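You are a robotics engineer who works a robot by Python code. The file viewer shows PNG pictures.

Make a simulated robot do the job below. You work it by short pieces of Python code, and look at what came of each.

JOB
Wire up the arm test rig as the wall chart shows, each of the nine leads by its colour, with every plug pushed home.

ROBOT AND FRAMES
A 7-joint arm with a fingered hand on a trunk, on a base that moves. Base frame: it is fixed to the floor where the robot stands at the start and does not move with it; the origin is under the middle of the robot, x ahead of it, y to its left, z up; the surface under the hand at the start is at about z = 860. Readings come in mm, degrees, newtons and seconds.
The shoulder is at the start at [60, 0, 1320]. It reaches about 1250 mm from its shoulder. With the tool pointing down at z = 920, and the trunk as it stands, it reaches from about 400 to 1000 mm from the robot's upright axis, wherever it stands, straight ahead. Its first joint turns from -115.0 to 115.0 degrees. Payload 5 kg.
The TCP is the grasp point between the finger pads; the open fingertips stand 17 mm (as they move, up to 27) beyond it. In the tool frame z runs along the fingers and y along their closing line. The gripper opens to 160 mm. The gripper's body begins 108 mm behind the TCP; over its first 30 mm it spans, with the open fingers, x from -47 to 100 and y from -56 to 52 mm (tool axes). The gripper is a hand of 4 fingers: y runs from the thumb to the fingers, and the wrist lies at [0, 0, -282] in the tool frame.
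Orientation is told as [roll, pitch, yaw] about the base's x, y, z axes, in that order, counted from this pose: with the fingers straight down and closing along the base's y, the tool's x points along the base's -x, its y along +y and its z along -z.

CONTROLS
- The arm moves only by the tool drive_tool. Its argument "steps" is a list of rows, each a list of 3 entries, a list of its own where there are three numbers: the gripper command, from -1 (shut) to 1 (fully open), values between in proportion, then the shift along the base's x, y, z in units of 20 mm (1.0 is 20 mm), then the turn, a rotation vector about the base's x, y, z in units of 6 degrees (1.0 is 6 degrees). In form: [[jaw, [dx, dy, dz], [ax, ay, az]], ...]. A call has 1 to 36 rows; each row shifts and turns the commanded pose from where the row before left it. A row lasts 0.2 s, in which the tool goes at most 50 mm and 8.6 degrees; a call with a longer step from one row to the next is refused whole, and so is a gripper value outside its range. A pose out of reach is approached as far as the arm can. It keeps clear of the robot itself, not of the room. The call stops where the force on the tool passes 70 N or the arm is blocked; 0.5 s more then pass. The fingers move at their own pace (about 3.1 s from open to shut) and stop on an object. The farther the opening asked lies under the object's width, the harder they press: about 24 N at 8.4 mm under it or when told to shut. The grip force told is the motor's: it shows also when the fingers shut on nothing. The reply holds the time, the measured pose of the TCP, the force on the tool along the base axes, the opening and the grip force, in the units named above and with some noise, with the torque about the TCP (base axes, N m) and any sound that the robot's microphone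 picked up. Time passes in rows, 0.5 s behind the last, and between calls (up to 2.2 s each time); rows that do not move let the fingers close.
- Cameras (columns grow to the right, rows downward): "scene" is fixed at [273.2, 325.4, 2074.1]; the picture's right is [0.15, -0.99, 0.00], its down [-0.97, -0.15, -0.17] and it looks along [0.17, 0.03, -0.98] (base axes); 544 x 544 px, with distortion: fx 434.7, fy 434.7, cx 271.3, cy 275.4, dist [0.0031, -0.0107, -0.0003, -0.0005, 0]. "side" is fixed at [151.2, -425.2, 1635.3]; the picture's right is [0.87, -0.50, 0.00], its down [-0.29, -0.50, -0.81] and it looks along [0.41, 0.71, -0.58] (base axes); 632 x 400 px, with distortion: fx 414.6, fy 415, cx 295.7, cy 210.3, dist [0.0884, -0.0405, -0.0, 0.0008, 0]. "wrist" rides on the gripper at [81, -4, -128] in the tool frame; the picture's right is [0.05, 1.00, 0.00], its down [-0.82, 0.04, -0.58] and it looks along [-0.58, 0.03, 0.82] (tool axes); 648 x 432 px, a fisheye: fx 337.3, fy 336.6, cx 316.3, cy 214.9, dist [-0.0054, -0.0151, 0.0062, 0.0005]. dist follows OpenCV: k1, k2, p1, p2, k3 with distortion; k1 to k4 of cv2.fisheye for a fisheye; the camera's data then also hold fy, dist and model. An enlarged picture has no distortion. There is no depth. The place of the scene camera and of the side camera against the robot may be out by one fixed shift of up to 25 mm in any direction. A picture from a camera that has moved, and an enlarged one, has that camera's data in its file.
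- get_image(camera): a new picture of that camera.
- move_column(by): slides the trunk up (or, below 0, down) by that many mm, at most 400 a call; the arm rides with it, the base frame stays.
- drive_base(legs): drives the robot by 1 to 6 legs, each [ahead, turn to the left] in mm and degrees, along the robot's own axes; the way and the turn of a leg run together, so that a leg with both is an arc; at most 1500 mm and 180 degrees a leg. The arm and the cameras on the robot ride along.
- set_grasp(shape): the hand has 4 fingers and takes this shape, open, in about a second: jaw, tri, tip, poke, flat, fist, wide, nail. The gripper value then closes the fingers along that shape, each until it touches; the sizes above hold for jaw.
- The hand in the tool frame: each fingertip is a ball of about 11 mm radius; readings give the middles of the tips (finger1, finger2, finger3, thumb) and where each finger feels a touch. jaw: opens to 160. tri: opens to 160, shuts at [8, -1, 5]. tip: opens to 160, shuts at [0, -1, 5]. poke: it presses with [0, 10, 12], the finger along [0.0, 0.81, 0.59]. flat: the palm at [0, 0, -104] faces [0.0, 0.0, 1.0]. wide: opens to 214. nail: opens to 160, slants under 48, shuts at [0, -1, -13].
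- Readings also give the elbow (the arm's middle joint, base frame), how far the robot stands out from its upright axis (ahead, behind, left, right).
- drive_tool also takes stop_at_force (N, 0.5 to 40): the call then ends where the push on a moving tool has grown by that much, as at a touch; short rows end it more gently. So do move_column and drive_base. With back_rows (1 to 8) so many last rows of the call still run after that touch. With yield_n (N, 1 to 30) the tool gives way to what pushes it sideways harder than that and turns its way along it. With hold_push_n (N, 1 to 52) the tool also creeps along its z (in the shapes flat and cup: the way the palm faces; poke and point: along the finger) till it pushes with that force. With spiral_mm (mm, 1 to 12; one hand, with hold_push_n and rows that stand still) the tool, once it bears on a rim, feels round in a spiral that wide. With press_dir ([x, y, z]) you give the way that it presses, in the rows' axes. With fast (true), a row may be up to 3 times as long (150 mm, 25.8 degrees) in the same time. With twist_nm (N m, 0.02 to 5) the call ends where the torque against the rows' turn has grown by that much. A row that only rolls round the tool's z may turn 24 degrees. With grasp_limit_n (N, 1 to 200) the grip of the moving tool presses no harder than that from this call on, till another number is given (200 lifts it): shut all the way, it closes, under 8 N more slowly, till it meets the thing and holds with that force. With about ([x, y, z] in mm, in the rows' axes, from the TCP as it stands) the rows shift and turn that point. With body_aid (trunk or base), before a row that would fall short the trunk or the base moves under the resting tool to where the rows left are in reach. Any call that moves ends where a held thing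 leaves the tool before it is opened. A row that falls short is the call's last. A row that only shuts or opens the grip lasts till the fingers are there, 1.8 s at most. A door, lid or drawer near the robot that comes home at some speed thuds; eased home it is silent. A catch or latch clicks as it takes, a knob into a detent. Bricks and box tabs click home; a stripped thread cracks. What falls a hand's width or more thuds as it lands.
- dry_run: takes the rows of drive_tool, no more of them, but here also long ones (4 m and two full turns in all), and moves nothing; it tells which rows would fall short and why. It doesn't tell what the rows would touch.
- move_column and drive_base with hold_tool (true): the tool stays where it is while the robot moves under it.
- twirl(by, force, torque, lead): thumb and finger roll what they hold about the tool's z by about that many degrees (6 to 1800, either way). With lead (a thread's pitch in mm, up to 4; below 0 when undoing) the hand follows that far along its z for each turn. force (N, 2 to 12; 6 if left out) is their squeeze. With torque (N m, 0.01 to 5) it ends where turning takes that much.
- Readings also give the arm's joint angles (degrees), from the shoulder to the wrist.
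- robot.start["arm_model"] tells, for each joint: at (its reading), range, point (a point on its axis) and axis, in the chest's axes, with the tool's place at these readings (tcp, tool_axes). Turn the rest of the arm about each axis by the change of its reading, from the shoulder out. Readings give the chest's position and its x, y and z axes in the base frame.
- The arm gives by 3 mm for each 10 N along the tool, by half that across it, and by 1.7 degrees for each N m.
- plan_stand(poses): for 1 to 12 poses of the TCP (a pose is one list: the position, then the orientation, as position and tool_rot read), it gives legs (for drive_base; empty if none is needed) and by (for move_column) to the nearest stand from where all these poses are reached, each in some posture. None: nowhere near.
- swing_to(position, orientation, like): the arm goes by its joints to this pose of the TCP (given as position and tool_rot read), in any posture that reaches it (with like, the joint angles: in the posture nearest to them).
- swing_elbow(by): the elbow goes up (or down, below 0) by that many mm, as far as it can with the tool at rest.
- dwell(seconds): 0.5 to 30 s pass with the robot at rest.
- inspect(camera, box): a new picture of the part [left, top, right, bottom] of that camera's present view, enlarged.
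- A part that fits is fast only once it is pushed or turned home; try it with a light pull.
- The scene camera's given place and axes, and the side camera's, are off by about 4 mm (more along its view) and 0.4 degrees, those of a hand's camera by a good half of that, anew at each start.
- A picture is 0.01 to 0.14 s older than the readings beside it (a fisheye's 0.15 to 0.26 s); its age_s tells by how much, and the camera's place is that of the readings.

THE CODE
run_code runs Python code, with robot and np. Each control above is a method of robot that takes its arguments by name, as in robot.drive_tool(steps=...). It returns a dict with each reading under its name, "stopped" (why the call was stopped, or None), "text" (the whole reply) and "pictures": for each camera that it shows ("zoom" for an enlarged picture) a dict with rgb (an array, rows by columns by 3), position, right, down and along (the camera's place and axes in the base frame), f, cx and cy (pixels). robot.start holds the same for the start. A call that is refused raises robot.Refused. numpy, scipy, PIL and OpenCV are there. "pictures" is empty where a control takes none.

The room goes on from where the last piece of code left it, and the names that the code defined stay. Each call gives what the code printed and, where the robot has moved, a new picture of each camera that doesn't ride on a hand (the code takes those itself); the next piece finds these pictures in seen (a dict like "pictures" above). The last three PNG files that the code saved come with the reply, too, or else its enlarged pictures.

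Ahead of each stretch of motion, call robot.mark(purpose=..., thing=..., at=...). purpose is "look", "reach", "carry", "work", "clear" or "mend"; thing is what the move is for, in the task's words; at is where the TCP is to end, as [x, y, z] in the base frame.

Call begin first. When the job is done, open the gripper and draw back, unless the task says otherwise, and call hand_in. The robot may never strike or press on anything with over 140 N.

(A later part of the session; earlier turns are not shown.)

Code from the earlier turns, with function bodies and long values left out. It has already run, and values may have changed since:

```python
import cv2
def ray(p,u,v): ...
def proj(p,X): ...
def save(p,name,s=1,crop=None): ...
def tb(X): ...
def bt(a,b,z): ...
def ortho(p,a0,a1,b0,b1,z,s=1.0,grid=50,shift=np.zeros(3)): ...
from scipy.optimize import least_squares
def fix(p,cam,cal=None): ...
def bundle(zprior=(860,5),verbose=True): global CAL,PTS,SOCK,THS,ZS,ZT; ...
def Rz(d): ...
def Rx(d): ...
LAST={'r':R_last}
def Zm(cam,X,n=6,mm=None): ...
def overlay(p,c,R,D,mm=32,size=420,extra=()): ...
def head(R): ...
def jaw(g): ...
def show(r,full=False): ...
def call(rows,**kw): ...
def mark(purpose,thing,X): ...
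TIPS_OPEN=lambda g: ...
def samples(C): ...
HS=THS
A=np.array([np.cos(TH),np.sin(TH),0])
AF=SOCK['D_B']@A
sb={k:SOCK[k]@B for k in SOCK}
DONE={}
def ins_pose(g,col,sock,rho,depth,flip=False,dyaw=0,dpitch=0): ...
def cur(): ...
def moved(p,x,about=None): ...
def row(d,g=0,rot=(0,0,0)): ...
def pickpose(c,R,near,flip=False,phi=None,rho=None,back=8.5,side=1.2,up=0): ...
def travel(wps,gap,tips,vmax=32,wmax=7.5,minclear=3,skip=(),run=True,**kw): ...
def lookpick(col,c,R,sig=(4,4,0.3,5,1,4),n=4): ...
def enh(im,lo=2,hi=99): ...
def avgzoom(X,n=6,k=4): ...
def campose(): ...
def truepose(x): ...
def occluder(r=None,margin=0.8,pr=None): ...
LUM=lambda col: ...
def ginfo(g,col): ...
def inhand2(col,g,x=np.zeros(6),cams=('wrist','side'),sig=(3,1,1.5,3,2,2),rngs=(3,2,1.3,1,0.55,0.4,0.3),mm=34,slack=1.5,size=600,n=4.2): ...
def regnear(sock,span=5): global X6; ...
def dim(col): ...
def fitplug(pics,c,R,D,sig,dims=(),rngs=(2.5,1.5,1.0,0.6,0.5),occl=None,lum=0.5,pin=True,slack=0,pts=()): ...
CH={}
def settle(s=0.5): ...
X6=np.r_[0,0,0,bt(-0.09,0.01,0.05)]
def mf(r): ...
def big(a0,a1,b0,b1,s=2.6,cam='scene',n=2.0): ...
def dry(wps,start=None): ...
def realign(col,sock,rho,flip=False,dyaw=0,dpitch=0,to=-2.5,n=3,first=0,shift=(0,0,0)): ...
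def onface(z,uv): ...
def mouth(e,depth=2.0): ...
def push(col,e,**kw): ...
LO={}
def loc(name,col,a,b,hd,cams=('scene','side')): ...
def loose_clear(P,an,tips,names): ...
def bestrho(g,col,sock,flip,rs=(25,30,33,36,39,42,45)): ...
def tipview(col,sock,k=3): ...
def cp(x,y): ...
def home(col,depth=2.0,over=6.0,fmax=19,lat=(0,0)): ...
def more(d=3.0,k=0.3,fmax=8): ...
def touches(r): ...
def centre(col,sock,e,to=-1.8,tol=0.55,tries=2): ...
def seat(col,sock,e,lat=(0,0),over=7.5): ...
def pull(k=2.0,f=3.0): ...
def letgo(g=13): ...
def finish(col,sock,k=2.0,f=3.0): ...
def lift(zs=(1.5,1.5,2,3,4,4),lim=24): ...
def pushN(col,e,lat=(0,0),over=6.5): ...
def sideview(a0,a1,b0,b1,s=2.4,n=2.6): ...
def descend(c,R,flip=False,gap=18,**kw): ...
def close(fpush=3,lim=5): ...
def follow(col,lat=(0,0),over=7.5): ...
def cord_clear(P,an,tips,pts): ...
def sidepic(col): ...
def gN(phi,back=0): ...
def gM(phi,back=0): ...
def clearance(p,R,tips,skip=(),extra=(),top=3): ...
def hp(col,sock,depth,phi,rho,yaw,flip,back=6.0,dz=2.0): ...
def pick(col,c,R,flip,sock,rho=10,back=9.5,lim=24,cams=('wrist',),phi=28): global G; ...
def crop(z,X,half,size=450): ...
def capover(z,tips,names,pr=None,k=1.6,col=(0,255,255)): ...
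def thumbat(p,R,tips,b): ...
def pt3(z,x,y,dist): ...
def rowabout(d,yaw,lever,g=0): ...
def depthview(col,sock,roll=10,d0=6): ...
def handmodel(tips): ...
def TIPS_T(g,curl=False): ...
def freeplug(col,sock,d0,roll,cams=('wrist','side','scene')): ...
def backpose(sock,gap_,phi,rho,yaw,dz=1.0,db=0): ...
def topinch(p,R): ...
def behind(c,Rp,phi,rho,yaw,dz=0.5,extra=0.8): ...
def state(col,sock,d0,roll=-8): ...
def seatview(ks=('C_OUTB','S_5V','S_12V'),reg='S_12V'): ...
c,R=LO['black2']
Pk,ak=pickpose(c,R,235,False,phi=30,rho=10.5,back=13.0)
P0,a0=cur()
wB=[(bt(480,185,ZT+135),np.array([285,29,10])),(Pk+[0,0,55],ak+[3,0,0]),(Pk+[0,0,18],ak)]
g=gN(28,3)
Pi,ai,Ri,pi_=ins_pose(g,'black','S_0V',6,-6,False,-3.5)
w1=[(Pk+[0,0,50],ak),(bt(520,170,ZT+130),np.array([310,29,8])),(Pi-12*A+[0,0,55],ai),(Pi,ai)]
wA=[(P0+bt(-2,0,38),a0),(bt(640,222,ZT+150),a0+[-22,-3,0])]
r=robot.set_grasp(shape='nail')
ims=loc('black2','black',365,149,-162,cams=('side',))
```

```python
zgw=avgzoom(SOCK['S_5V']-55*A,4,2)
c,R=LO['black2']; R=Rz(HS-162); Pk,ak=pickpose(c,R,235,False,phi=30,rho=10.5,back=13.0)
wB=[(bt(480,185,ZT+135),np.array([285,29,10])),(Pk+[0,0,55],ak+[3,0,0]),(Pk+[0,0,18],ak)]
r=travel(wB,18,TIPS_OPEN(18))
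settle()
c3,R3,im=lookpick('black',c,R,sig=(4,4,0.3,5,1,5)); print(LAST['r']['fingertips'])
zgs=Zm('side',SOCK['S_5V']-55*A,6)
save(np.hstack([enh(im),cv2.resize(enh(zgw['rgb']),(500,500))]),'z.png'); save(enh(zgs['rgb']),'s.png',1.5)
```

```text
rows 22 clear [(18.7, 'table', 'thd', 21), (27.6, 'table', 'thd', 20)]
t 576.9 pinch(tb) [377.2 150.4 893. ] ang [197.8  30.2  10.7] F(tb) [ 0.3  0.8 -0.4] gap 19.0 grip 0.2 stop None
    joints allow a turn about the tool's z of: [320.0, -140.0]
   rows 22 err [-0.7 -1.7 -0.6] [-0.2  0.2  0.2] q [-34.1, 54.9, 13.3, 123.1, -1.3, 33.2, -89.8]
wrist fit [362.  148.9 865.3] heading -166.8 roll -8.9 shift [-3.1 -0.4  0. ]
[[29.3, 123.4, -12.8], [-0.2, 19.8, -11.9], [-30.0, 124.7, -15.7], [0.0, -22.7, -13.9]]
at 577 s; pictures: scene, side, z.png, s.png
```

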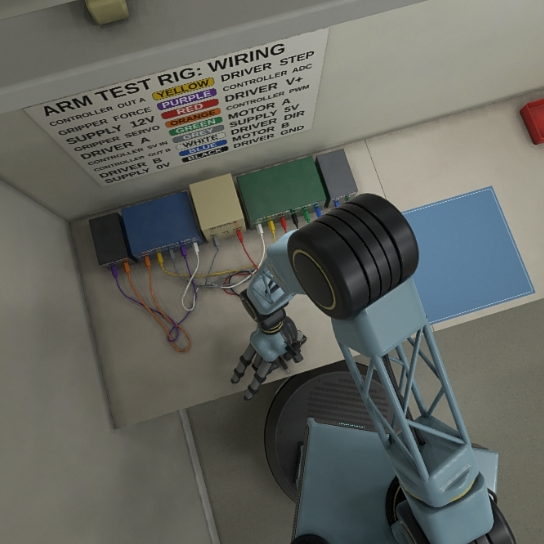

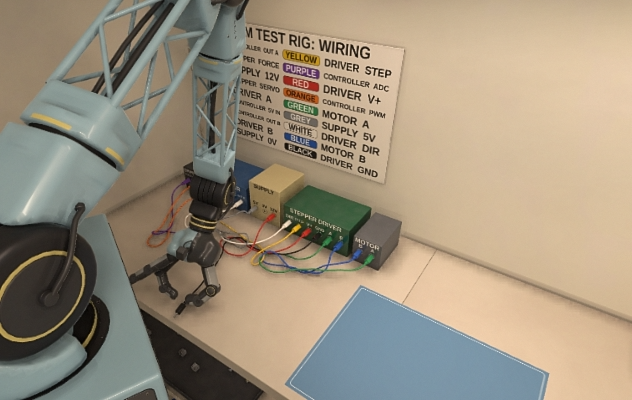

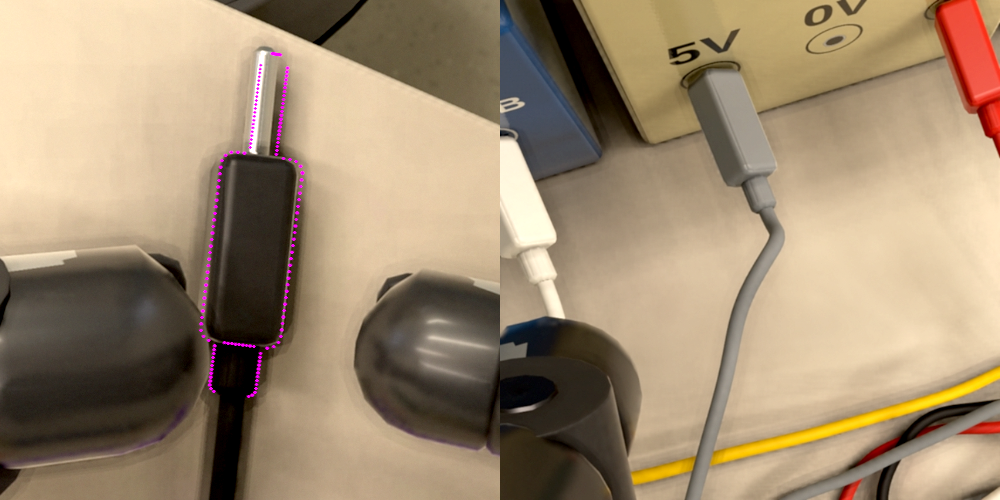

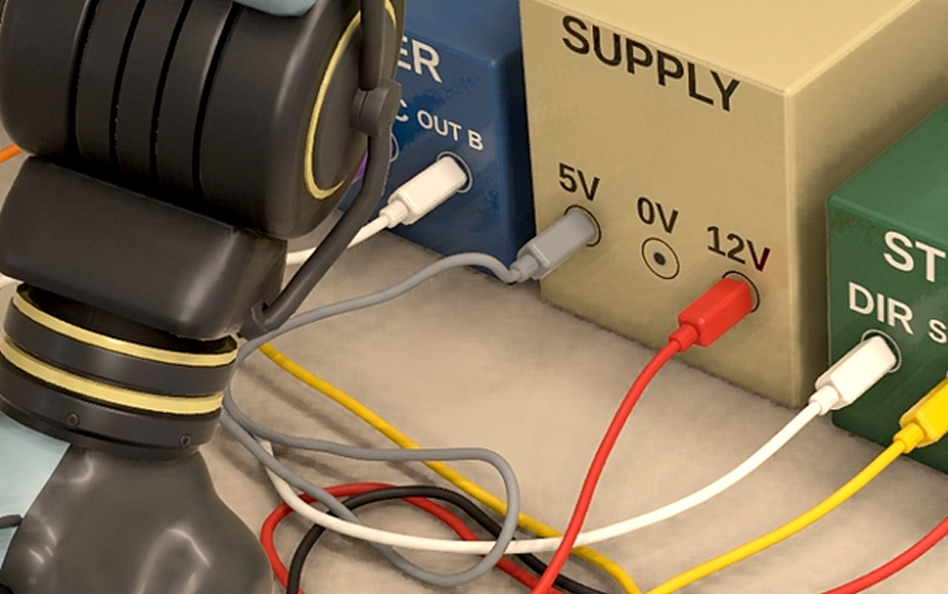

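```python
c3,R3,im=lookpick('black',c3+bt(0,-0.4,0),Rz(HS-164.8),sig=(2,2,0.2,0.5,0.5,1.0))
ok=pick('black',c3,R3,False,'S_0V',rho=10.5,back=13.0,phi=30); print(ok)
settle()
G,ims,_=inhand2('black',gN(28,3),cams=('wrist','side'),sig=(3,1,1.5,3,5,2),size=480); save(np.hstack([cv2.resize(enh(im),(480,480))]+[enh(i) for i in ims]),'s.png'); show(LAST['r'])
```

```text
wrist fit [362.2 148.1 865.3] heading -165.5 roll -0.7 shift [ 0.2 -0.4  0. ]
t 579.3 pinch(tb) [376.8 151.5 875.7] ang [194.5  29.8  10.3] F(tb) [0.4 0.  2.6] gap 18.3 grip 0.1 stop stopped in row 7: the force on the tool changed by as much as was asked; the commanded pose now lies on the row's line, as far along as the tool got
    touch: [-, -, -, [-8.0, -21.9, -3.2]]
    joints allow a turn about the tool's z of: [320.0, -140.0]
    stopped in row 7: the force on the tool changed by as much as was asked; the commanded pose now lies on the row's line, as far along as the tool got
t 581.6 pinch(tb) [373.5 152.2 875.6] ang [194.7  29.8  10.4] F(tb) [-0.2 -0.4  5.4] gap 6.9 grip 5.0 stop None
    mean force: [0.16, -0.71, 4.24]
    touch: [-, [-2.2, 6.3, -7.1], [-34.4, 103.2, 8.5], [-5.9, -8.2, -5.3]]
    joints allow a turn about the tool's z of: [320.0, -140.0]
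[[29.7, 101.9, 1.6], [0.2, 13.0, -12.4], [-30.4, 104.3, -0.1], [0.2, -16.8, -13.9]]
t 583.2 pinch(tb) [374.1 152.3 892.6] ang [194.7  29.8  10.4] F(tb) [ 0.  -0.2 -0.6] gap 3.4 grip 11.3 stop None
    touch: [-, [-1.3, 5.0, -2.8], -, [0.2, -7.1, -3.0]]
    joints allow a turn about the tool's z of: [320.0, -140.0]
[[30.0, 94.4, 4.8], [-0.3, 12.6, -10.6], [-29.4, 93.1, 4.6], [0.6, -14.5, -14.0]]
in hand: centre [2.3, -1.0, 0.1] tip [29.2, -1.7, 13.3] phi 26.2 delta -1.5 sd [0.13, 0.05, 0.63, 1.0, 2.31, 0.3] off [0. 0. 0.]
elbow [ 481.8   47.1 1572.6]
True
in hand: centre [-1.9, -0.1, 2.9] tip [23.1, 1.8, 19.5] phi 33.5 delta 3.6 sd [0.12, 0.06, 0.72, 0.94, 1.23, 0.2] off [-2.   0.8 -0.8]
t 583.8 pinch(tb) [374.  152.2 892.3] ang [194.7  29.8  10.4] F(tb) [-0.4  0.2  0.5] gap 3.6 grip 11.1 stop None
    mean force: [0.19, 0.14, -0.16]
    touch: [-, [-0.8, 5.3, -3.1], -, [-0.5, -7.3, -2.7]]
at 584 s; pictures: scene, side, s.png
```

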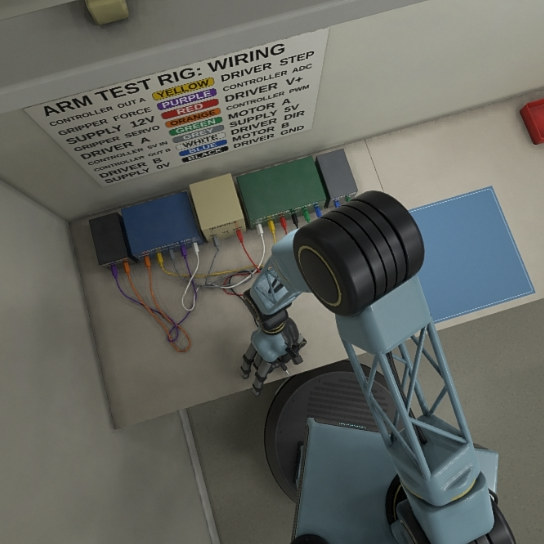

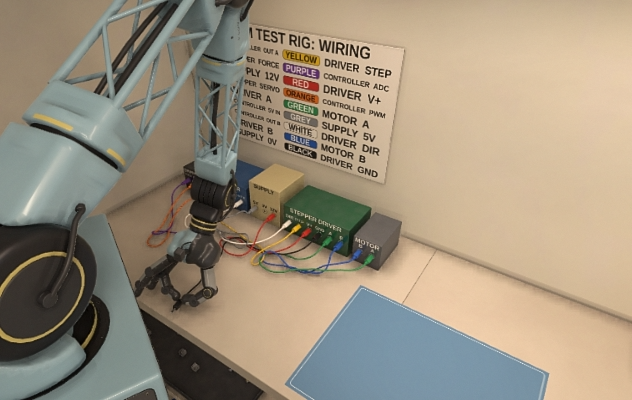

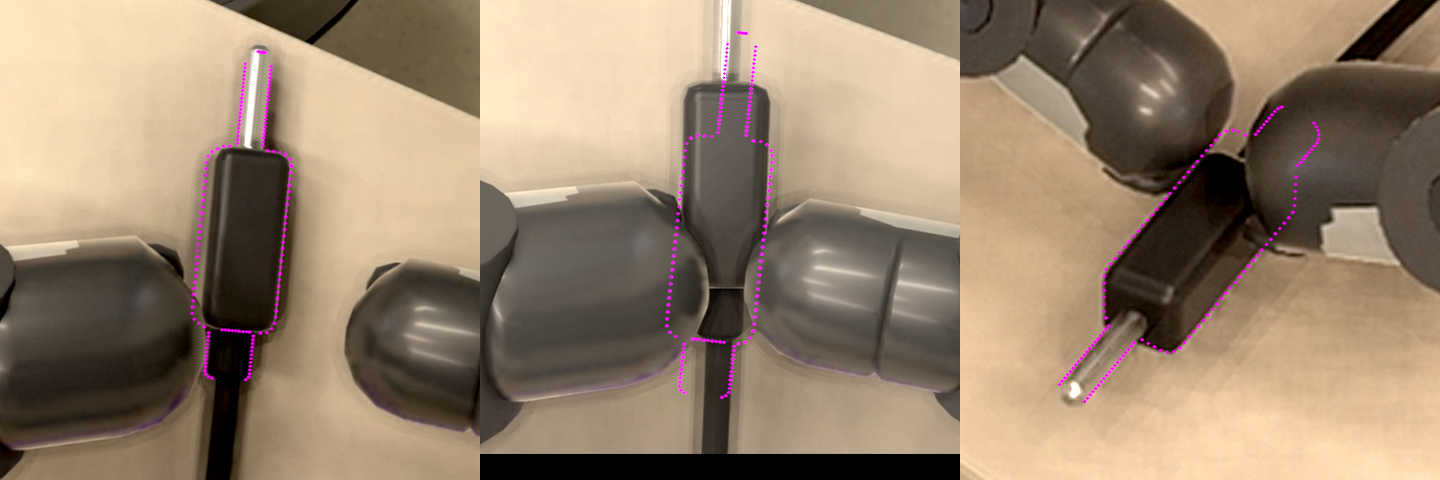

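```python
G,ims,_=inhand2('black',gN(28,-2.3),cams=('wrist','side'),sig=(2,1,1.5,3,4,2),size=480); save(np.hstack([enh(i) for i in ims]),'s.png')
tips=LAST['r']['fingertips']
def tri(z1,uv1,z2,uvs2):
    """point of the first picture's ray that lies nearest to a polyline of the second"""
    o,d=z1['position'],ray(z1,*uv1); d=d/np.linalg.norm(d); ts=np.linspace(150,330,721); X=o+ts[:,None]*d; q=proj(z2,X)
    L=np.vstack([np.linspace(a,b,30) for a,b in zip(uvs2[:-1],uvs2[1:])]); dd=np.linalg.norm(q[:,None]-L[None],axis=2).min(1); return X[dd.argmin()],dd.min()
poly=np.array([(513,278),(500,266),(480,259),(455,262),(420,279),(380,297),(330,312),(280,327)])/1.5
CP=[]
for x,y in ((267,210),(277,232),(268,256),(248,287),(236,325),(226,370)):
    X,dd=tri(zgw,(x*648/500,y*648/500),zgs,poly); CP.append(X); print(tb(X)-[0,0,ZS],round(dd,1))
for rho in (2,5,8):
    for dy in (-2,-3.5):
        for d in (-4,5.5):
            Ph,ah,Rh_,ph=ins_pose(G,'black','S_0V',rho,d,False,dy,0.5); P,rr,n=samples(handmodel(tips)); W=ph+P@Rh_.T
            print(rho,dy,d,np.round(ah-[HS,0,0],1),clearance(ph,Rh_,tips,skip=('S_0V',)),'cord',[round(float((np.linalg.norm(W-q,axis=1)-rr).min()-2.3),1) for q in CP],'f3',tb(ph+Rh_@np.array(tips[2]))-[0,0,ZS])
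```

```text
in hand: centre [3.7, 0.1, 8.5] tip [31.9, -0.8, 18.5] phi 19.5 delta -1.7 sd [0.06, 0.07, 0.39, 0.86, 0.86, 0.18] off [3.5 1.  2. ]
[713.4 229.5   2. ] 4.6
[706.  229.6   8.9] 0.1
[700.1 234.3  14.8] 0.1
[694.7 241.8  13.2] 0.0
[687.3 248.2   9.2] 0.4
[677.6 255.    6. ] 0.4
2 -2 -4 [-3.7 20.1  2. ] [(-2.1, 'D_DIR', 'f1d'), (1.6, 'D_DIRr', 'f1d'), (6.2, 'driver', 'f1d')] cord [6.8, -1.1, -3.7, 1.1, 10.5, 21.8] f3 [677.4 108.7  -4.5]
2 -2 5.5 [-3.7 20.1  2. ] [(-3.3, 'driver', 'f1d'), (-2.1, 'D_DIR', 'f1d'), (1.6, 'D_DIRr', 'f1d')] cord [5.7, 2.0, 3.2, 8.3, 17.8, 29.2] f3 [686.9 108.7  -4.5]
2 -3.5 -4 [-5.2 20.1  2. ] [(-2.2, 'D_DIR', 'f1d'), (1.5, 'D_DIRr', 'f1d'), (8.1, 'S_5Vr', 'thd')] cord [6.3, -1.3, -3.3, 1.7, 11.0, 22.3] f3 [675.  110.5  -4.5]
2 -3.5 5.5 [-5.2 20.1  2. ] [(-2.2, 'D_DIR', 'f1d'), (-0.8, 'driver', 'f1d'), (1.5, 'D_DIRr', 'f1d')] cord [5.5, 2.3, 3.9, 9.2, 18.5, 29.8] f3 [684.5 110.5  -4.5]
5 -2 -4 [-3.8 20.2  5. ] [(2.7, 'D_DIR', 'f1d'), (6.2, 'driver', 'f1d'), (6.4, 'D_DIRr', 'f1d')] cord [5.3, -2.7, -5.2, -0.5, 8.9, 20.1] f3 [677.3 108.6   0.4]
5 -2 5.5 [-3.8 20.2  5. ] [(-3.3, 'driver', 'f1d'), (2.7, 'D_DIR', 'f1d'), (3.1, 'S_5V', 'thd')] cord [4.3, 0.8, 2.3, 7.3, 16.6, 27.6] f3 [686.8 108.6   0.4]
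5 -3.5 -4 [-5.3 20.2  5. ] [(2.7, 'D_DIR', 'f1d'), (6.4, 'D_DIRr', 'f1d'), (6.5, 'S_5Vr', 'thd')] cord [4.8, -2.8, -4.7, 0.3, 9.4, 20.7] f3 [675.  110.4   0.4]
5 -3.5 5.5 [-5.3 20.2  5. ] [(-0.9, 'driver', 'f1d'), (2.6, 'S_5V', 'thd'), (2.7, 'D_DIR', 'f1d')] cord [4.1, 1.1, 3.2, 8.2, 17.3, 28.4] f3 [684.5 110.4   0.4]
8 -2 -4 [-3.8 20.3  8. ] [(5.5, 'S_5Vr', 'thd'), (6.2, 'driver', 'f1d'), (7.5, 'D_DIR', 'f1d')] cord [3.9, -4.3, -6.5, -1.9, 7.3, 18.4] f3 [677.3 108.8   5.2]
8 -2 5.5 [-3.8 20.3  8. ] [(-3.3, 'driver', 'f1d'), (1.6, 'S_5V', 'thd'), (3.8, 'S_5Vr', 'thd')] cord [2.8, -0.4, 1.7, 6.4, 15.3, 26.2] f3 [686.8 108.8   5.2]
8 -3.5 -4 [-5.3 20.3  8. ] [(5.0, 'S_5Vr', 'thd'), (6.9, 'S_5V', 'thd'), (7.5, 'D_DIR', 'f1d')] cord [3.4, -4.3, -5.9, -0.9, 8.0, 19.1] f3 [675.  110.6   5.2]
8 -3.5 5.5 [-5.3 20.3  8. ] [(-0.9, 'driver', 'f1d'), (1.0, 'S_5V', 'thd'), (3.6, 'S_5Vr', 'thd')] cord [2.7, 0.1, 2.5, 7.5, 16.2, 27.1] f3 [684.5 110.6   5.2]
at 584 s; pictures: s.png
```

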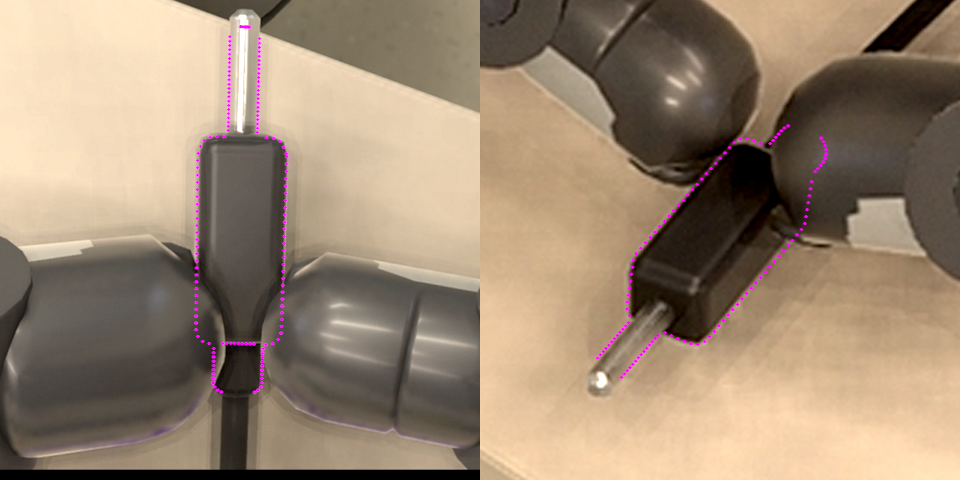

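```python
print(dim('black'),dim('red'),CH)
p0,R0=campose(); zw=avgzoom(p0+R0@np.array([12,0,9.]),4,3); zsd=Zm('side',p0+R0@np.array([12,0,9.]),6)
save(np.hstack([cv2.resize(enh(zw['rgb']),None,fx=1.5,fy=1.5,interpolation=cv2.INTER_CUBIC),crop(zsd,p0+R0@np.array([12,0,9.]),120,972)]),'z.png')
```

```text
{'hl': 14.0, 'hw': 6.0, 'hh': 6.0, 'er': 2.0, 'pl': 16, 'pr': 2.0, 'rl': 8.0, 'rr': 3.55} {'hl': 14.0, 'hw': 6.0, 'hh': 6.0, 'er': 2.0, 'pl': 16, 'pr': 2.0, 'rl': 8.0, 'rr': 3.55} {}
at 584 s; pictures: z.png
```

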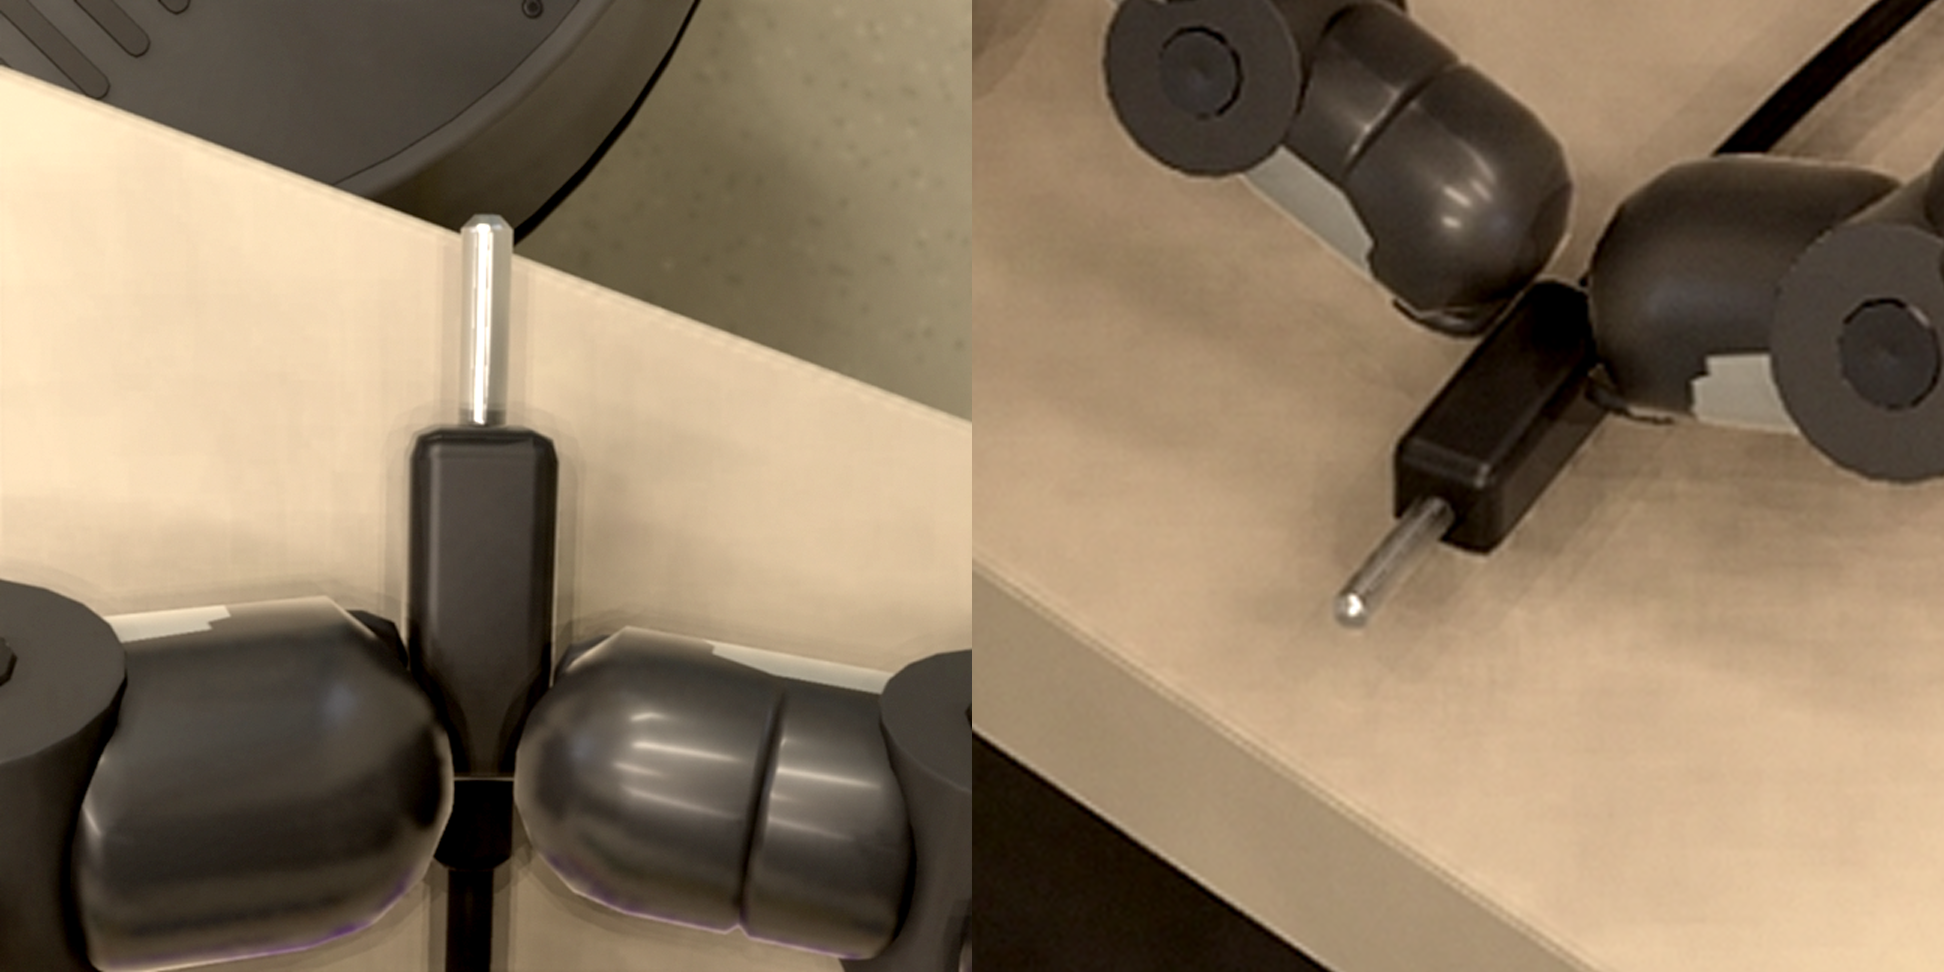

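```python
D=dim('black'); u0,v0=proj(zsd,p0+R0@np.array([12,0,9.])); k=972/240
uvs=np.array([u0+(1351-972-486)/k,v0+(611-486)/k]); uvw=np.array([(487+.5)/1.5-.5,(217+.5)/1.5-.5])
for ph0 in (22,32):
    g=gN(ph0,-2.3)
    c,Rp,D_,sd=fitplug([zw,zsd],p0+R0@g[0],R0@g[1],D,(3,1,3,3,6,2),rngs=(2,1.3,1,0.55,0.4,0.3),occl=occluder(),slack=2.5,pts=[(zw,[30,0,0],uvw,0.7),(zsd,[29.6,0,0],uvs,0.7)],lum=1.0)
    G=(R0.T@(c-p0),R0.T@Rp); print(ginfo(G,'black'),np.round(sd,2).tolist(),tb(fitplug.off))
save(np.hstack([enh(overlay(q,c+(0 if q['cam']=='wrist' else fitplug.off),Rp,D,mm=34,size=600)) for q in (zw,zsd)]),'z.png')
```

```text
centre [5.8, -0.4, 5.3] tip [34.5, -1.2, 14.0] phi 16.8 delta -1.5 [0.04, 0.07, 0.23, 0.91, 0.55, 0.15] [2.2 0.4 0.5]
centre [5.8, -0.4, 5.3] tip [34.5, -1.2, 14.0] phi 17.0 delta -1.5 [0.05, 0.07, 0.22, 0.91, 0.55, 0.14] [2.2 0.4 0.4]
at 584 s; pictures: z.png
```

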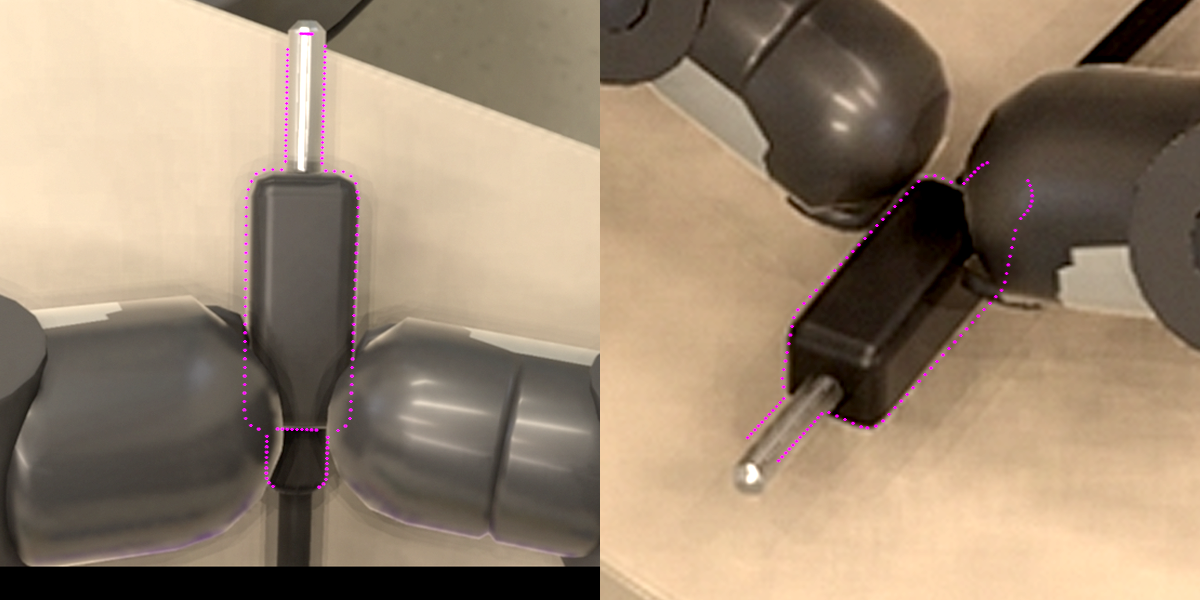

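```python
zsd['rgb']=np.mean([Zm('side',p0+R0@np.array([12,0,9.]),6)['rgb'] for _ in range(5)],0).round().astype(np.uint8)
for pl in (16,17,17.5,18,18.5):
    D=dict(dim('black')); D['pl']=pl; g=gN(22,-2.3)
    pts=[(zw,[14+pl,0,0],uvw,0.7),(zsd,[13.6+pl,0,0],uvs,0.7)]
    c,Rp,D_,sd=fitplug([zw,zsd],p0+R0@g[0],R0@g[1],D,(3,1,3,3,8,2),rngs=(2,1.3,1,0.55,0.4,0.3),occl=occluder(),slack=2.5,pts=pts,lum=1.0)
    g=(R0.T@(c-p0),R0.T@Rp); print(pl,ginfo(g,'black'),tb(fitplug.off),[np.round(proj(p,c+(0 if p['cam']=='wrist' else fitplug.off)+Rp@np.array(P))-uv,1).tolist() for p,P,uv,s_ in pts])
    if pl==18: G=g; ov=np.hstack([enh(overlay(q,c+(0 if q['cam']=='wrist' else fitplug.off),Rp,D,mm=36,size=700)) for q in (zw,zsd)])
save(ov,'z.png')
```

```text
16 centre [5.8, -0.4, 5.3] tip [34.5, -1.2, 14.0] phi 16.7 delta -1.5 [2.2 0.4 0.5] [[-0.4, 0.1], [0.5, -4.9]]
17 centre [4.3, -0.0, 7.2] tip [33.5, -1.2, 13.9] phi 12.9 delta -2.2 [2.3 0.4 1.4] [[-0.7, -0.2], [0.3, -6.4]]
17.5 centre [3.7, 0.1, 8.0] tip [33.1, -1.2, 13.8] phi 11.3 delta -2.4 [2.4 0.5 1.8] [[-0.9, -0.8], [0.1, -7.1]]
18 centre [3.0, 0.0, 8.9] tip [32.6, -1.2, 13.6] phi 9.0 delta -2.3 [2.4 0.8 1.8] [[-0.8, -0.9], [-0.3, -7.9]]
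18.5 centre [2.5, 0.1, 9.6] tip [32.2, -1.1, 13.5] phi 7.4 delta -2.3 [2.5 0.9 1.9] [[-0.6, -1.1], [-0.4, -8.7]]
at 584 s; pictures: z.png
```

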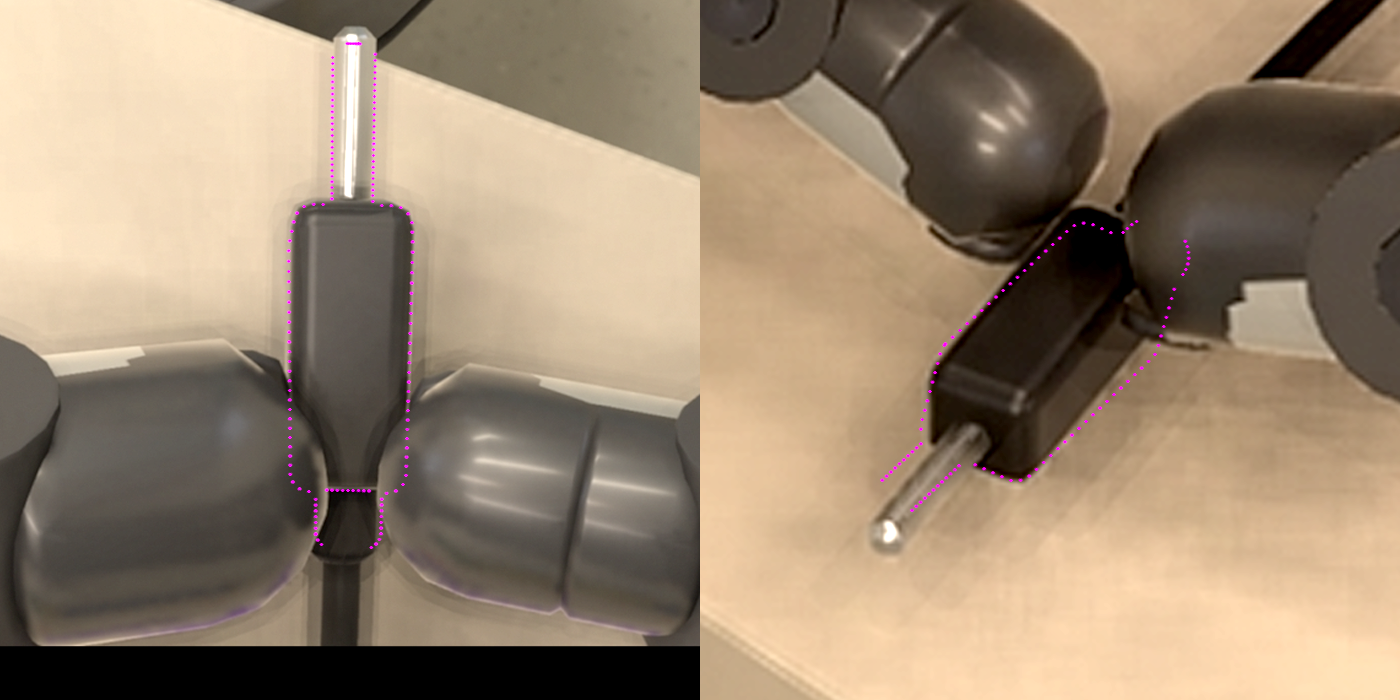

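```python
for ph in (10,15,20,25,30,35):
    f=np.radians(ph); dl=np.radians(-1.3); u=R0@np.array([np.cos(f)*np.cos(dl),np.sin(dl),np.sin(f)*np.cos(dl)]); c=p0+R0@np.array([5.8,-0.5,5.])
    a,b=proj(zsd,c+14*u)*4.05,proj(zsd,c+29.5*u)*4.05; print(ph,np.round(b-a,1),round(np.degrees(np.arctan2((b-a)[1],-(b-a)[0])),1))
im=crop(zsd,p0+R0@np.array([18,0,11.]),60,1000); im=(255*(im/255.)**0.6).astype(np.uint8); save(im,'z.png')
z6=avgzoom(p0+R0@np.array([12,0,8.]),6,4); im=enh(z6['rgb']); save((255*(im/255.)**0.6).astype(np.uint8),'s.png',1.5)
```

```text
10 [-85.3  78.6] 42.7
15 [-87.5  90.3] 45.9
20 [-89.  101.3] 48.7
25 [-89.8 111.4] 51.1
30 [-89.9 120.7] 53.3
35 [-89.2 128.9] 55.3
at 584 s; pictures: z.png, s.png
```

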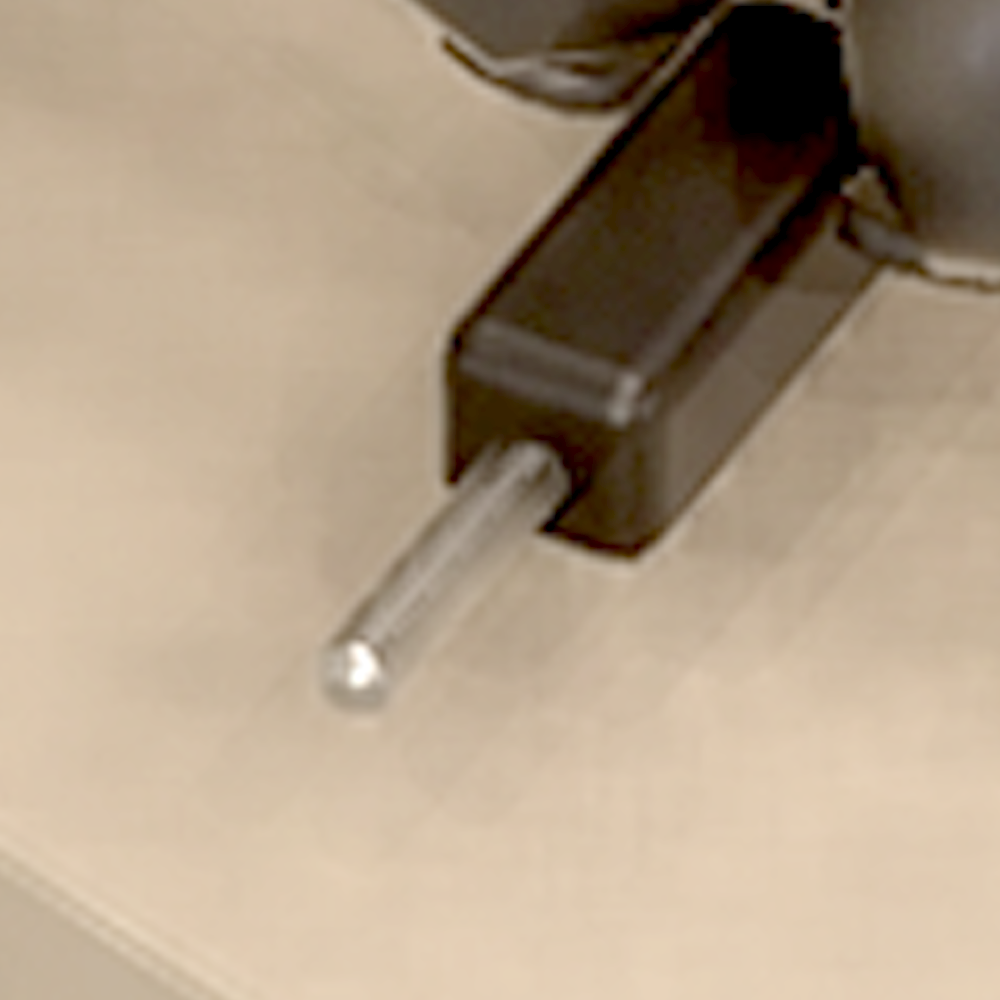

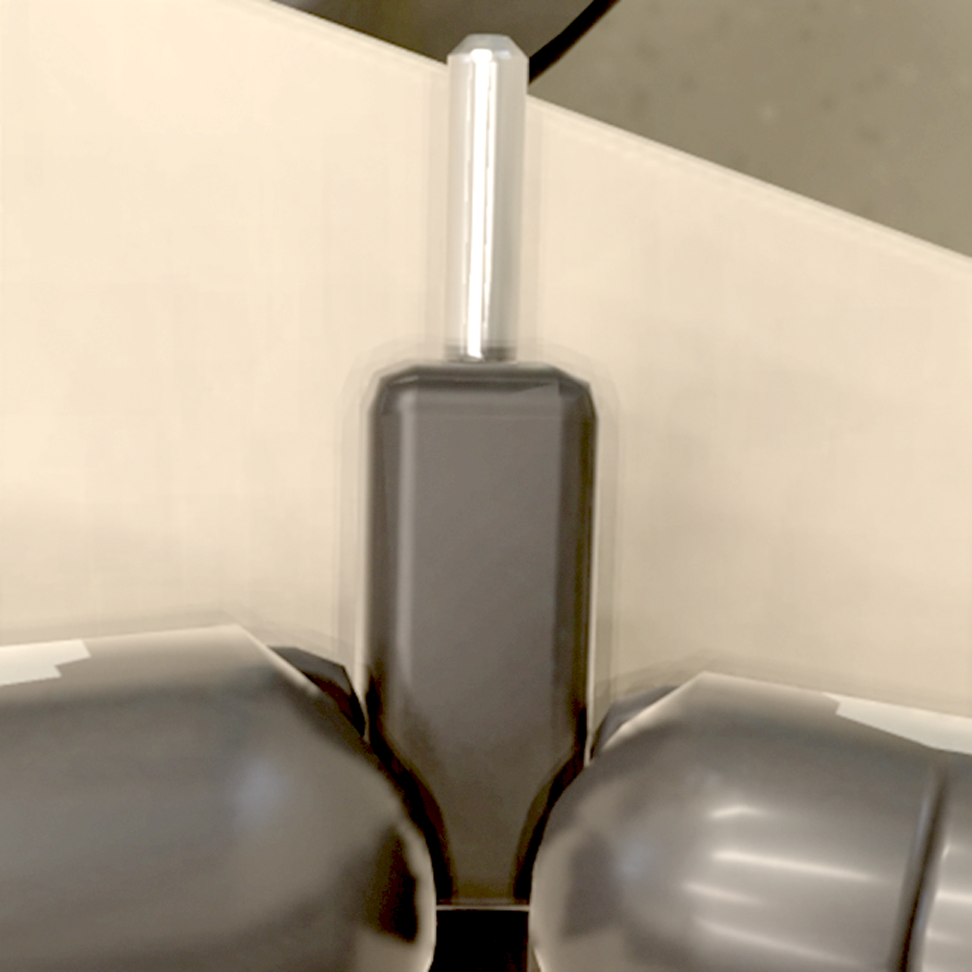

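```python
D=dim('black'); hh=lambda x,y:np.array([(x+.5)/1.5-.5,(y+.5)/1.5-.5])
def gB(phi,c=(6.2,-0.5,4.4)): return (np.array(c,float),gN(phi)[1])
for ph in (19,21,23):
    g=gB(ph); pts=[(z6,[30,0,0],hh(485,37),0.7),(z6,[-13.95,0,4.45],hh(481,907),1.0)]
    c,Rp,D_,sd=fitplug([z6],p0+R0@g[0],R0@g[1],D,(2,1,2,3,0.1,2),rngs=(1,0.55,0.4,0.3),occl=occluder(),pts=pts,lum=1.0)
    g=(R0.T@(c-p0),R0.T@Rp); print(ginfo(g,'black'),[np.round(proj(p,c+Rp@np.array(P))-uv,1).tolist() for p,P,uv,s_ in pts],'nail contact',np.round(g[1].T@(np.array([-0.6,0,-2.9])-g[0]),1))
    if ph==21: G=g; ov=enh(overlay(z6,c,Rp,D,mm=32,size=800))
save(ov,'z.png'); G0=G; z6_0=z6
for rho in (5,7,9):
    for dy,dp in ((-2,0),(-3.5,0),(-3.5,2)):
        for d in (-4,5.5):
            Ph,ah,Rh_,ph=ins_pose(G,'black','S_0V',rho,d,False,dy,dp); P,rr,n=samples(handmodel(tips)); W=ph+P@Rh_.T
            o=robot.start['pictures']['side']; oc=occluder(pr=(ph,Rh_))({'position':fix(o,'side')['position'],'cam':'side'},np.array([ph+Rh_@(G[0]+G[1][:,0]*x) for x in (30,22,14,0,-14,-22)]))
            print(rho,dy,dp,d,np.round(ah-[HS,0,0],1),clearance(ph,Rh_,tips,skip=('S_0V',)),'cord',[round(float((np.linalg.norm(W-q,axis=1)-rr).min()-2.3),1) for q in CP[1:4]],oc,'cam a',round((ph+Rh_@[81,-4,-128])@A-AF,1))
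```

```text
centre [5.5, -0.0, 6.3] tip [33.9, -1.3, 16.0] phi 19.0 delta -2.4 [[0.1, 0.4], [-0.5, 1.2]] nail contact [-8.8  0.4  6.7]
centre [5.6, -0.0, 6.1] tip [33.6, -1.3, 16.8] phi 21.0 delta -2.3 [[0.1, 0.4], [-0.5, 1.1]] nail contact [-9.   0.3  6.2]
centre [5.8, -0.1, 5.7] tip [33.4, -1.2, 17.5] phi 23.0 delta -2.2 [[0.1, 0.1], [-0.4, 1.0]] nail contact [-9.3  0.3  5.4]
5 -2 0 -4 [-4.3 21.2  5. ] [(0.5, 'D_DIR', 'f1d'), (4.2, 'D_DIRr', 'f1d'), (5.2, 'S_5Vr', 'thd')] cord [-5.4, -8.0, -3.1] [0. 0. 0. 0. 0. 1.] cam a -11.0
5 -2 0 5.5 [-4.3 21.2  5. ] [(-1.2, 'driver', 'f1d'), (0.5, 'D_DIR', 'f1d'), (1.3, 'S_5V', 'thd')] cord [-2.0, 0.3, 5.1] [0. 0. 0. 0. 0. 1.] cam a -1.5
5 -3.5 0 -4 [-5.8 21.2  5. ] [(0.5, 'D_DIR', 'f1d'), (4.2, 'D_DIRr', 'f1d'), (4.6, 'S_5Vr', 'thd')] cord [-5.6, -7.4, -2.3] [0. 0. 0. 0. 0. 1.] cam a -10.5
5 -3.5 0 5.5 [-5.8 21.2  5. ] [(0.5, 'D_DIR', 'f1d'), (0.6, 'S_5V', 'thd'), (1.3, 'driver', 'f1d')] cord [-1.7, 1.1, 6.1] [0. 0. 0. 0. 0. 1.] cam a -1.0
5 -3.5 2 -4 [-6.  23.2  5. ] [(0.2, 'D_DIR', 'f1d'), (3.6, 'S_5Vr', 'thd'), (3.9, 'D_DIRr', 'f1d')] cord [-7.1, -8.8, -3.8] [0. 0. 0. 0. 0. 0.] cam a -15.8
5 -3.5 2 5.5 [-6.  23.2  5. ] [(-0.3, 'S_5V', 'thd'), (0.2, 'D_DIR', 'f1d'), (1.0, 'S_5Vr', 'thd')] cord [-3.1, 0.1, 4.9] [0. 0. 0. 0. 0. 0.] cam a -6.3
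7 -2 0 -4 [-4.3 21.3  7. ] [(3.7, 'D_DIR', 'f1d'), (4.3, 'S_5Vr', 'thd'), (7.4, 'D_DIRr', 'f1d')] cord [-6.4, -8.8, -4.0] [0. 0. 0. 0. 0. 1.] cam a -10.8
7 -2 0 5.5 [-4.3 21.3  7. ] [(-1.2, 'driver', 'f1d'), (0.4, 'S_5V', 'thd'), (1.7, 'S_5Vr', 'thd')] cord [-2.7, -0.1, 4.6] [0. 0. 0. 0. 0. 1.] cam a -1.3
7 -3.5 0 -4 [-5.8 21.3  7. ] [(3.6, 'S_5Vr', 'thd'), (3.7, 'D_DIR', 'f1d'), (6.6, 'S_5V', 'thd')] cord [-6.7, -8.0, -3.1] [0. 0. 0. 0. 0. 1.] cam a -10.2
7 -3.5 0 5.5 [-5.8 21.3  7. ] [(-0.3, 'S_5V', 'thd'), (1.2, 'driver', 'f1d'), (1.5, 'S_5Vr', 'thd')] cord [-2.3, 0.9, 5.7] [0. 0. 0. 0. 0. 1.] cam a -0.7
7 -3.5 2 -4 [-6.1 23.3  7. ] [(2.7, 'S_5Vr', 'thd'), (3.4, 'D_DIR', 'f1d'), (6.3, 'S_5V', 'thd')] cord [-8.2, -9.2, -4.4] [0. 0. 0. 0. 0. 0.] cam a -15.4
7 -3.5 2 5.5 [-6.1 23.3  7. ] [(-1.2, 'S_5V', 'thd'), (-0.0, 'S_5Vr', 'thd'), (2.0, 'driver', 'f1d')] cord [-3.7, 0.0, 4.6] [0. 0. 0. 0. 0. 0.] cam a -5.9
9 -2 0 -4 [-4.4 21.4  9. ] [(3.3, 'S_5Vr', 'thd'), (6.8, 'S_5V', 'thd'), (7.0, 'D_DIR', 'f1d')] cord [-7.5, -9.4, -4.7] [0. 0. 0. 0. 0. 1.] cam a -10.6
9 -2 0 5.5 [-4.4 21.4  9. ] [(-1.2, 'driver', 'f1d'), (-0.5, 'S_5V', 'thd'), (0.5, 'S_5Vr', 'thd')] cord [-3.4, -0.3, 4.2] [0. 0. 0. 0. 0. 1.] cam a -1.1
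9 -3.5 0 -4 [-5.9 21.4  9. ] [(2.7, 'S_5Vr', 'thd'), (6.0, 'S_5V', 'thd'), (7.0, 'D_DIR', 'f1d')] cord [-7.7, -8.4, -3.7] [0. 0. 0. 0. 0. 1.] cam a -9.9
9 -3.5 0 5.5 [-5.9 21.4  9. ] [(-1.2, 'S_5V', 'thd'), (0.4, 'S_5Vr', 'thd'), (1.2, 'driver', 'f1d')] cord [-2.9, 0.8, 5.3] [0. 0. 0. 0. 0. 1.] cam a -0.4
9 -3.5 2 -4 [-6.2 23.4  9. ] [(1.8, 'S_5Vr', 'thd'), (5.8, 'S_5V', 'thd'), (6.7, 'D_DIR', 'f1d')] cord [-9.2, -9.2, -4.8] [0. 0. 0. 0. 0. 0.] cam a -15.1
9 -3.5 2 5.5 [-6.2 23.4  9. ] [(-2.0, 'S_5V', 'thd'), (-1.1, 'S_5Vr', 'thd'), (2.0, 'driver', 'f1d')] cord [-4.2, 0.0, 4.4] [0. 0. 0. 0. 0. 0.] cam a -5.6
at 584 s; pictures: z.png
```

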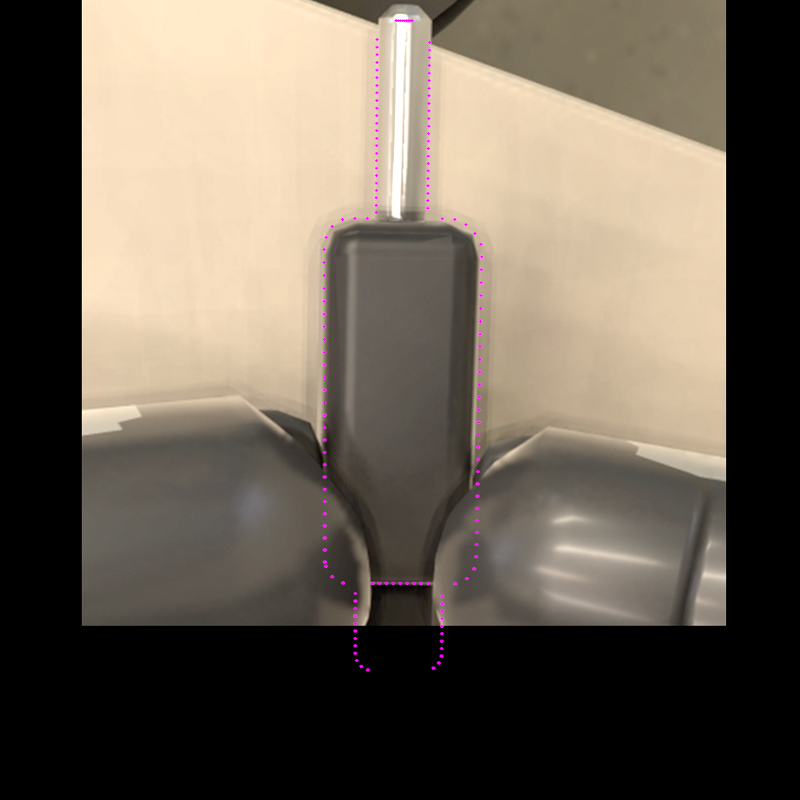

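```python
Pi,ai,Ri,pi_=ins_pose(G,'black','S_0V',8,-4.5,False,-3.0,0.5); ai[0]+=360; Pic=Pi-bt(0,2.5,-0.7); print(tb(Pic),ai)
P0,a0=cur()
w1=[(P0+bt(4,0,45),a0+[4,0,0]),(bt(520,165,ZT+130),np.array([305,26,9])),(Pic+bt(-35,-16,62),ai-[5,0,0]),(Pic+bt(-10,-15,32),ai)]
dry(w1+[(Pic,ai)])
r=travel(w1,0,tips,skip=('S_0V',))
settle(); show(LAST['r'])
ROLL={'S_5V':-42,'S_12V':-11,'C_OUTB':33,'D_DIR':-20,'C_ADC':0,'D_STEP':0}
def regplugs(ks=('C_OUTB','S_5V','S_12V','D_DIR'),x0=(0,2.5,-0.7),show_=False):
    global X6
    p0,R0=campose(); x=np.r_[bt(*x0),0,0,0]; rays=[]; ims=[]; raw={k:avgzoom(SOCK[k]-16*A-x[:3],5,2) for k in ks}
    for it in range(2):
        rays=[]; ims=[]; pt,Rt=truepose(x)
        for k in ks:
            col=DONE[k]; D=dim(col); z=moved(raw[k],x,p0)
            c,R,D,sd=fitplug([z],SOCK[k]-14.2*A,Rz(HS)@Rx(ROLL[k]),D,(2,2,1.0,5,0.7,1.5),rngs=(2.5,1.5,1,0.55,0.4) if it==0 else (1,0.55,0.4),occl=occluder(pr=(pt,Rt)),pin=False,lum=LUM(col))
            d=c+12*R[:,0]-z['position']; rays.append((k,z['position'].copy(),d/np.linalg.norm(d))); ims.append(overlay(z,c,R,D,mm=24,size=330))
        def res(t):
            o=[]
            for k,p,d in rays:
                v=SOCK[k]-2.2*A-(p+t); o+=list((v-(v@d)*d)/0.25)
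            return np.array(o+list(t/5))
        s=least_squares(res,np.zeros(3)); x[:3]+=s.x
    X6=x; print('true-minus-cam by plugs',tb(x[:3]),'res',[tb(q).tolist() for q in (s.fun[:-3]*0.25).reshape(-1,3)])
    if show_: save(np.hstack([enh(i) for i in ims]),'s.png')
regnear('S_0V',4); regplugs(show_=True)
def blackfit(sigphi=1.5):
    global G,z6
    p0,R0=campose(); z6=avgzoom(p0+R0@np.array([12,0,8.]),6,4)
    im=np.hstack([enh(z6_0['rgb']),enh(z6['rgb'])]); save((255*(im/255.)**0.6).astype(np.uint8),'z.png',1.5)
blackfit()
```

```text
[703.9 202.6 916.4] [379.8  21.8   8. ]
6 every row is in reach
fingertips at the last pose, as now bent (base frame): [[549.0, 384.0, 900.0], [553.0, 470.0, 915.0], [494.0, 405.0, 908.0], [564.0, 496.0, 916.0]]
rows 22 clear [(8.1, 'table', 'thp', 0), (20.8, 'driver', 'f1d', 21)]
t 588.6 pinch(tb) [685.3 186.4 958.3] ang [355.6  26.    5.2] F(tb) [-27.   -5.2  28.2] gap 2.1 grip 24.2 stop None
    touch: [-, [-0.8, 5.8, -2.2], -, [10.1, -68.3, -44.2]]
    joints allow a turn about the tool's z of: [360.0, -10.0]
   rows 22 err [-8.7 -1.2 10. ] [ 1.   4.2 -2.8] q [-7.5, 63.7, 47.9, 99.1, -54.5, 45.8, -170.3]
t 589.1 pinch(tb) [685.5 186.3 958. ] ang [355.6  26.2   5.1] F(tb) [-27.7  -3.3  27.1] gap 2.1 grip 24.1 stop None
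    mean force: [-22.88, -14.74, 27.79]
    touch: [-, [-1.4, 6.0, -1.8], -, [9.3, -68.5, -44.1]]
no rings
true-minus-cam by plugs [ 0.5  2.6 -0.8] res [[-0.42126729579346406, 0.09040073599110134, 0.1275159828362291], [-0.30363780900630716, -0.22687622995968018, -0.13393635751725697], [0.4197717888111898, 0.2146688045277575, 0.024276624134188296], [0.3053953285727326, -0.07727852259942407, -0.019101091996049036]]
at 589 s; pictures: scene, side, s.png, z.png
```

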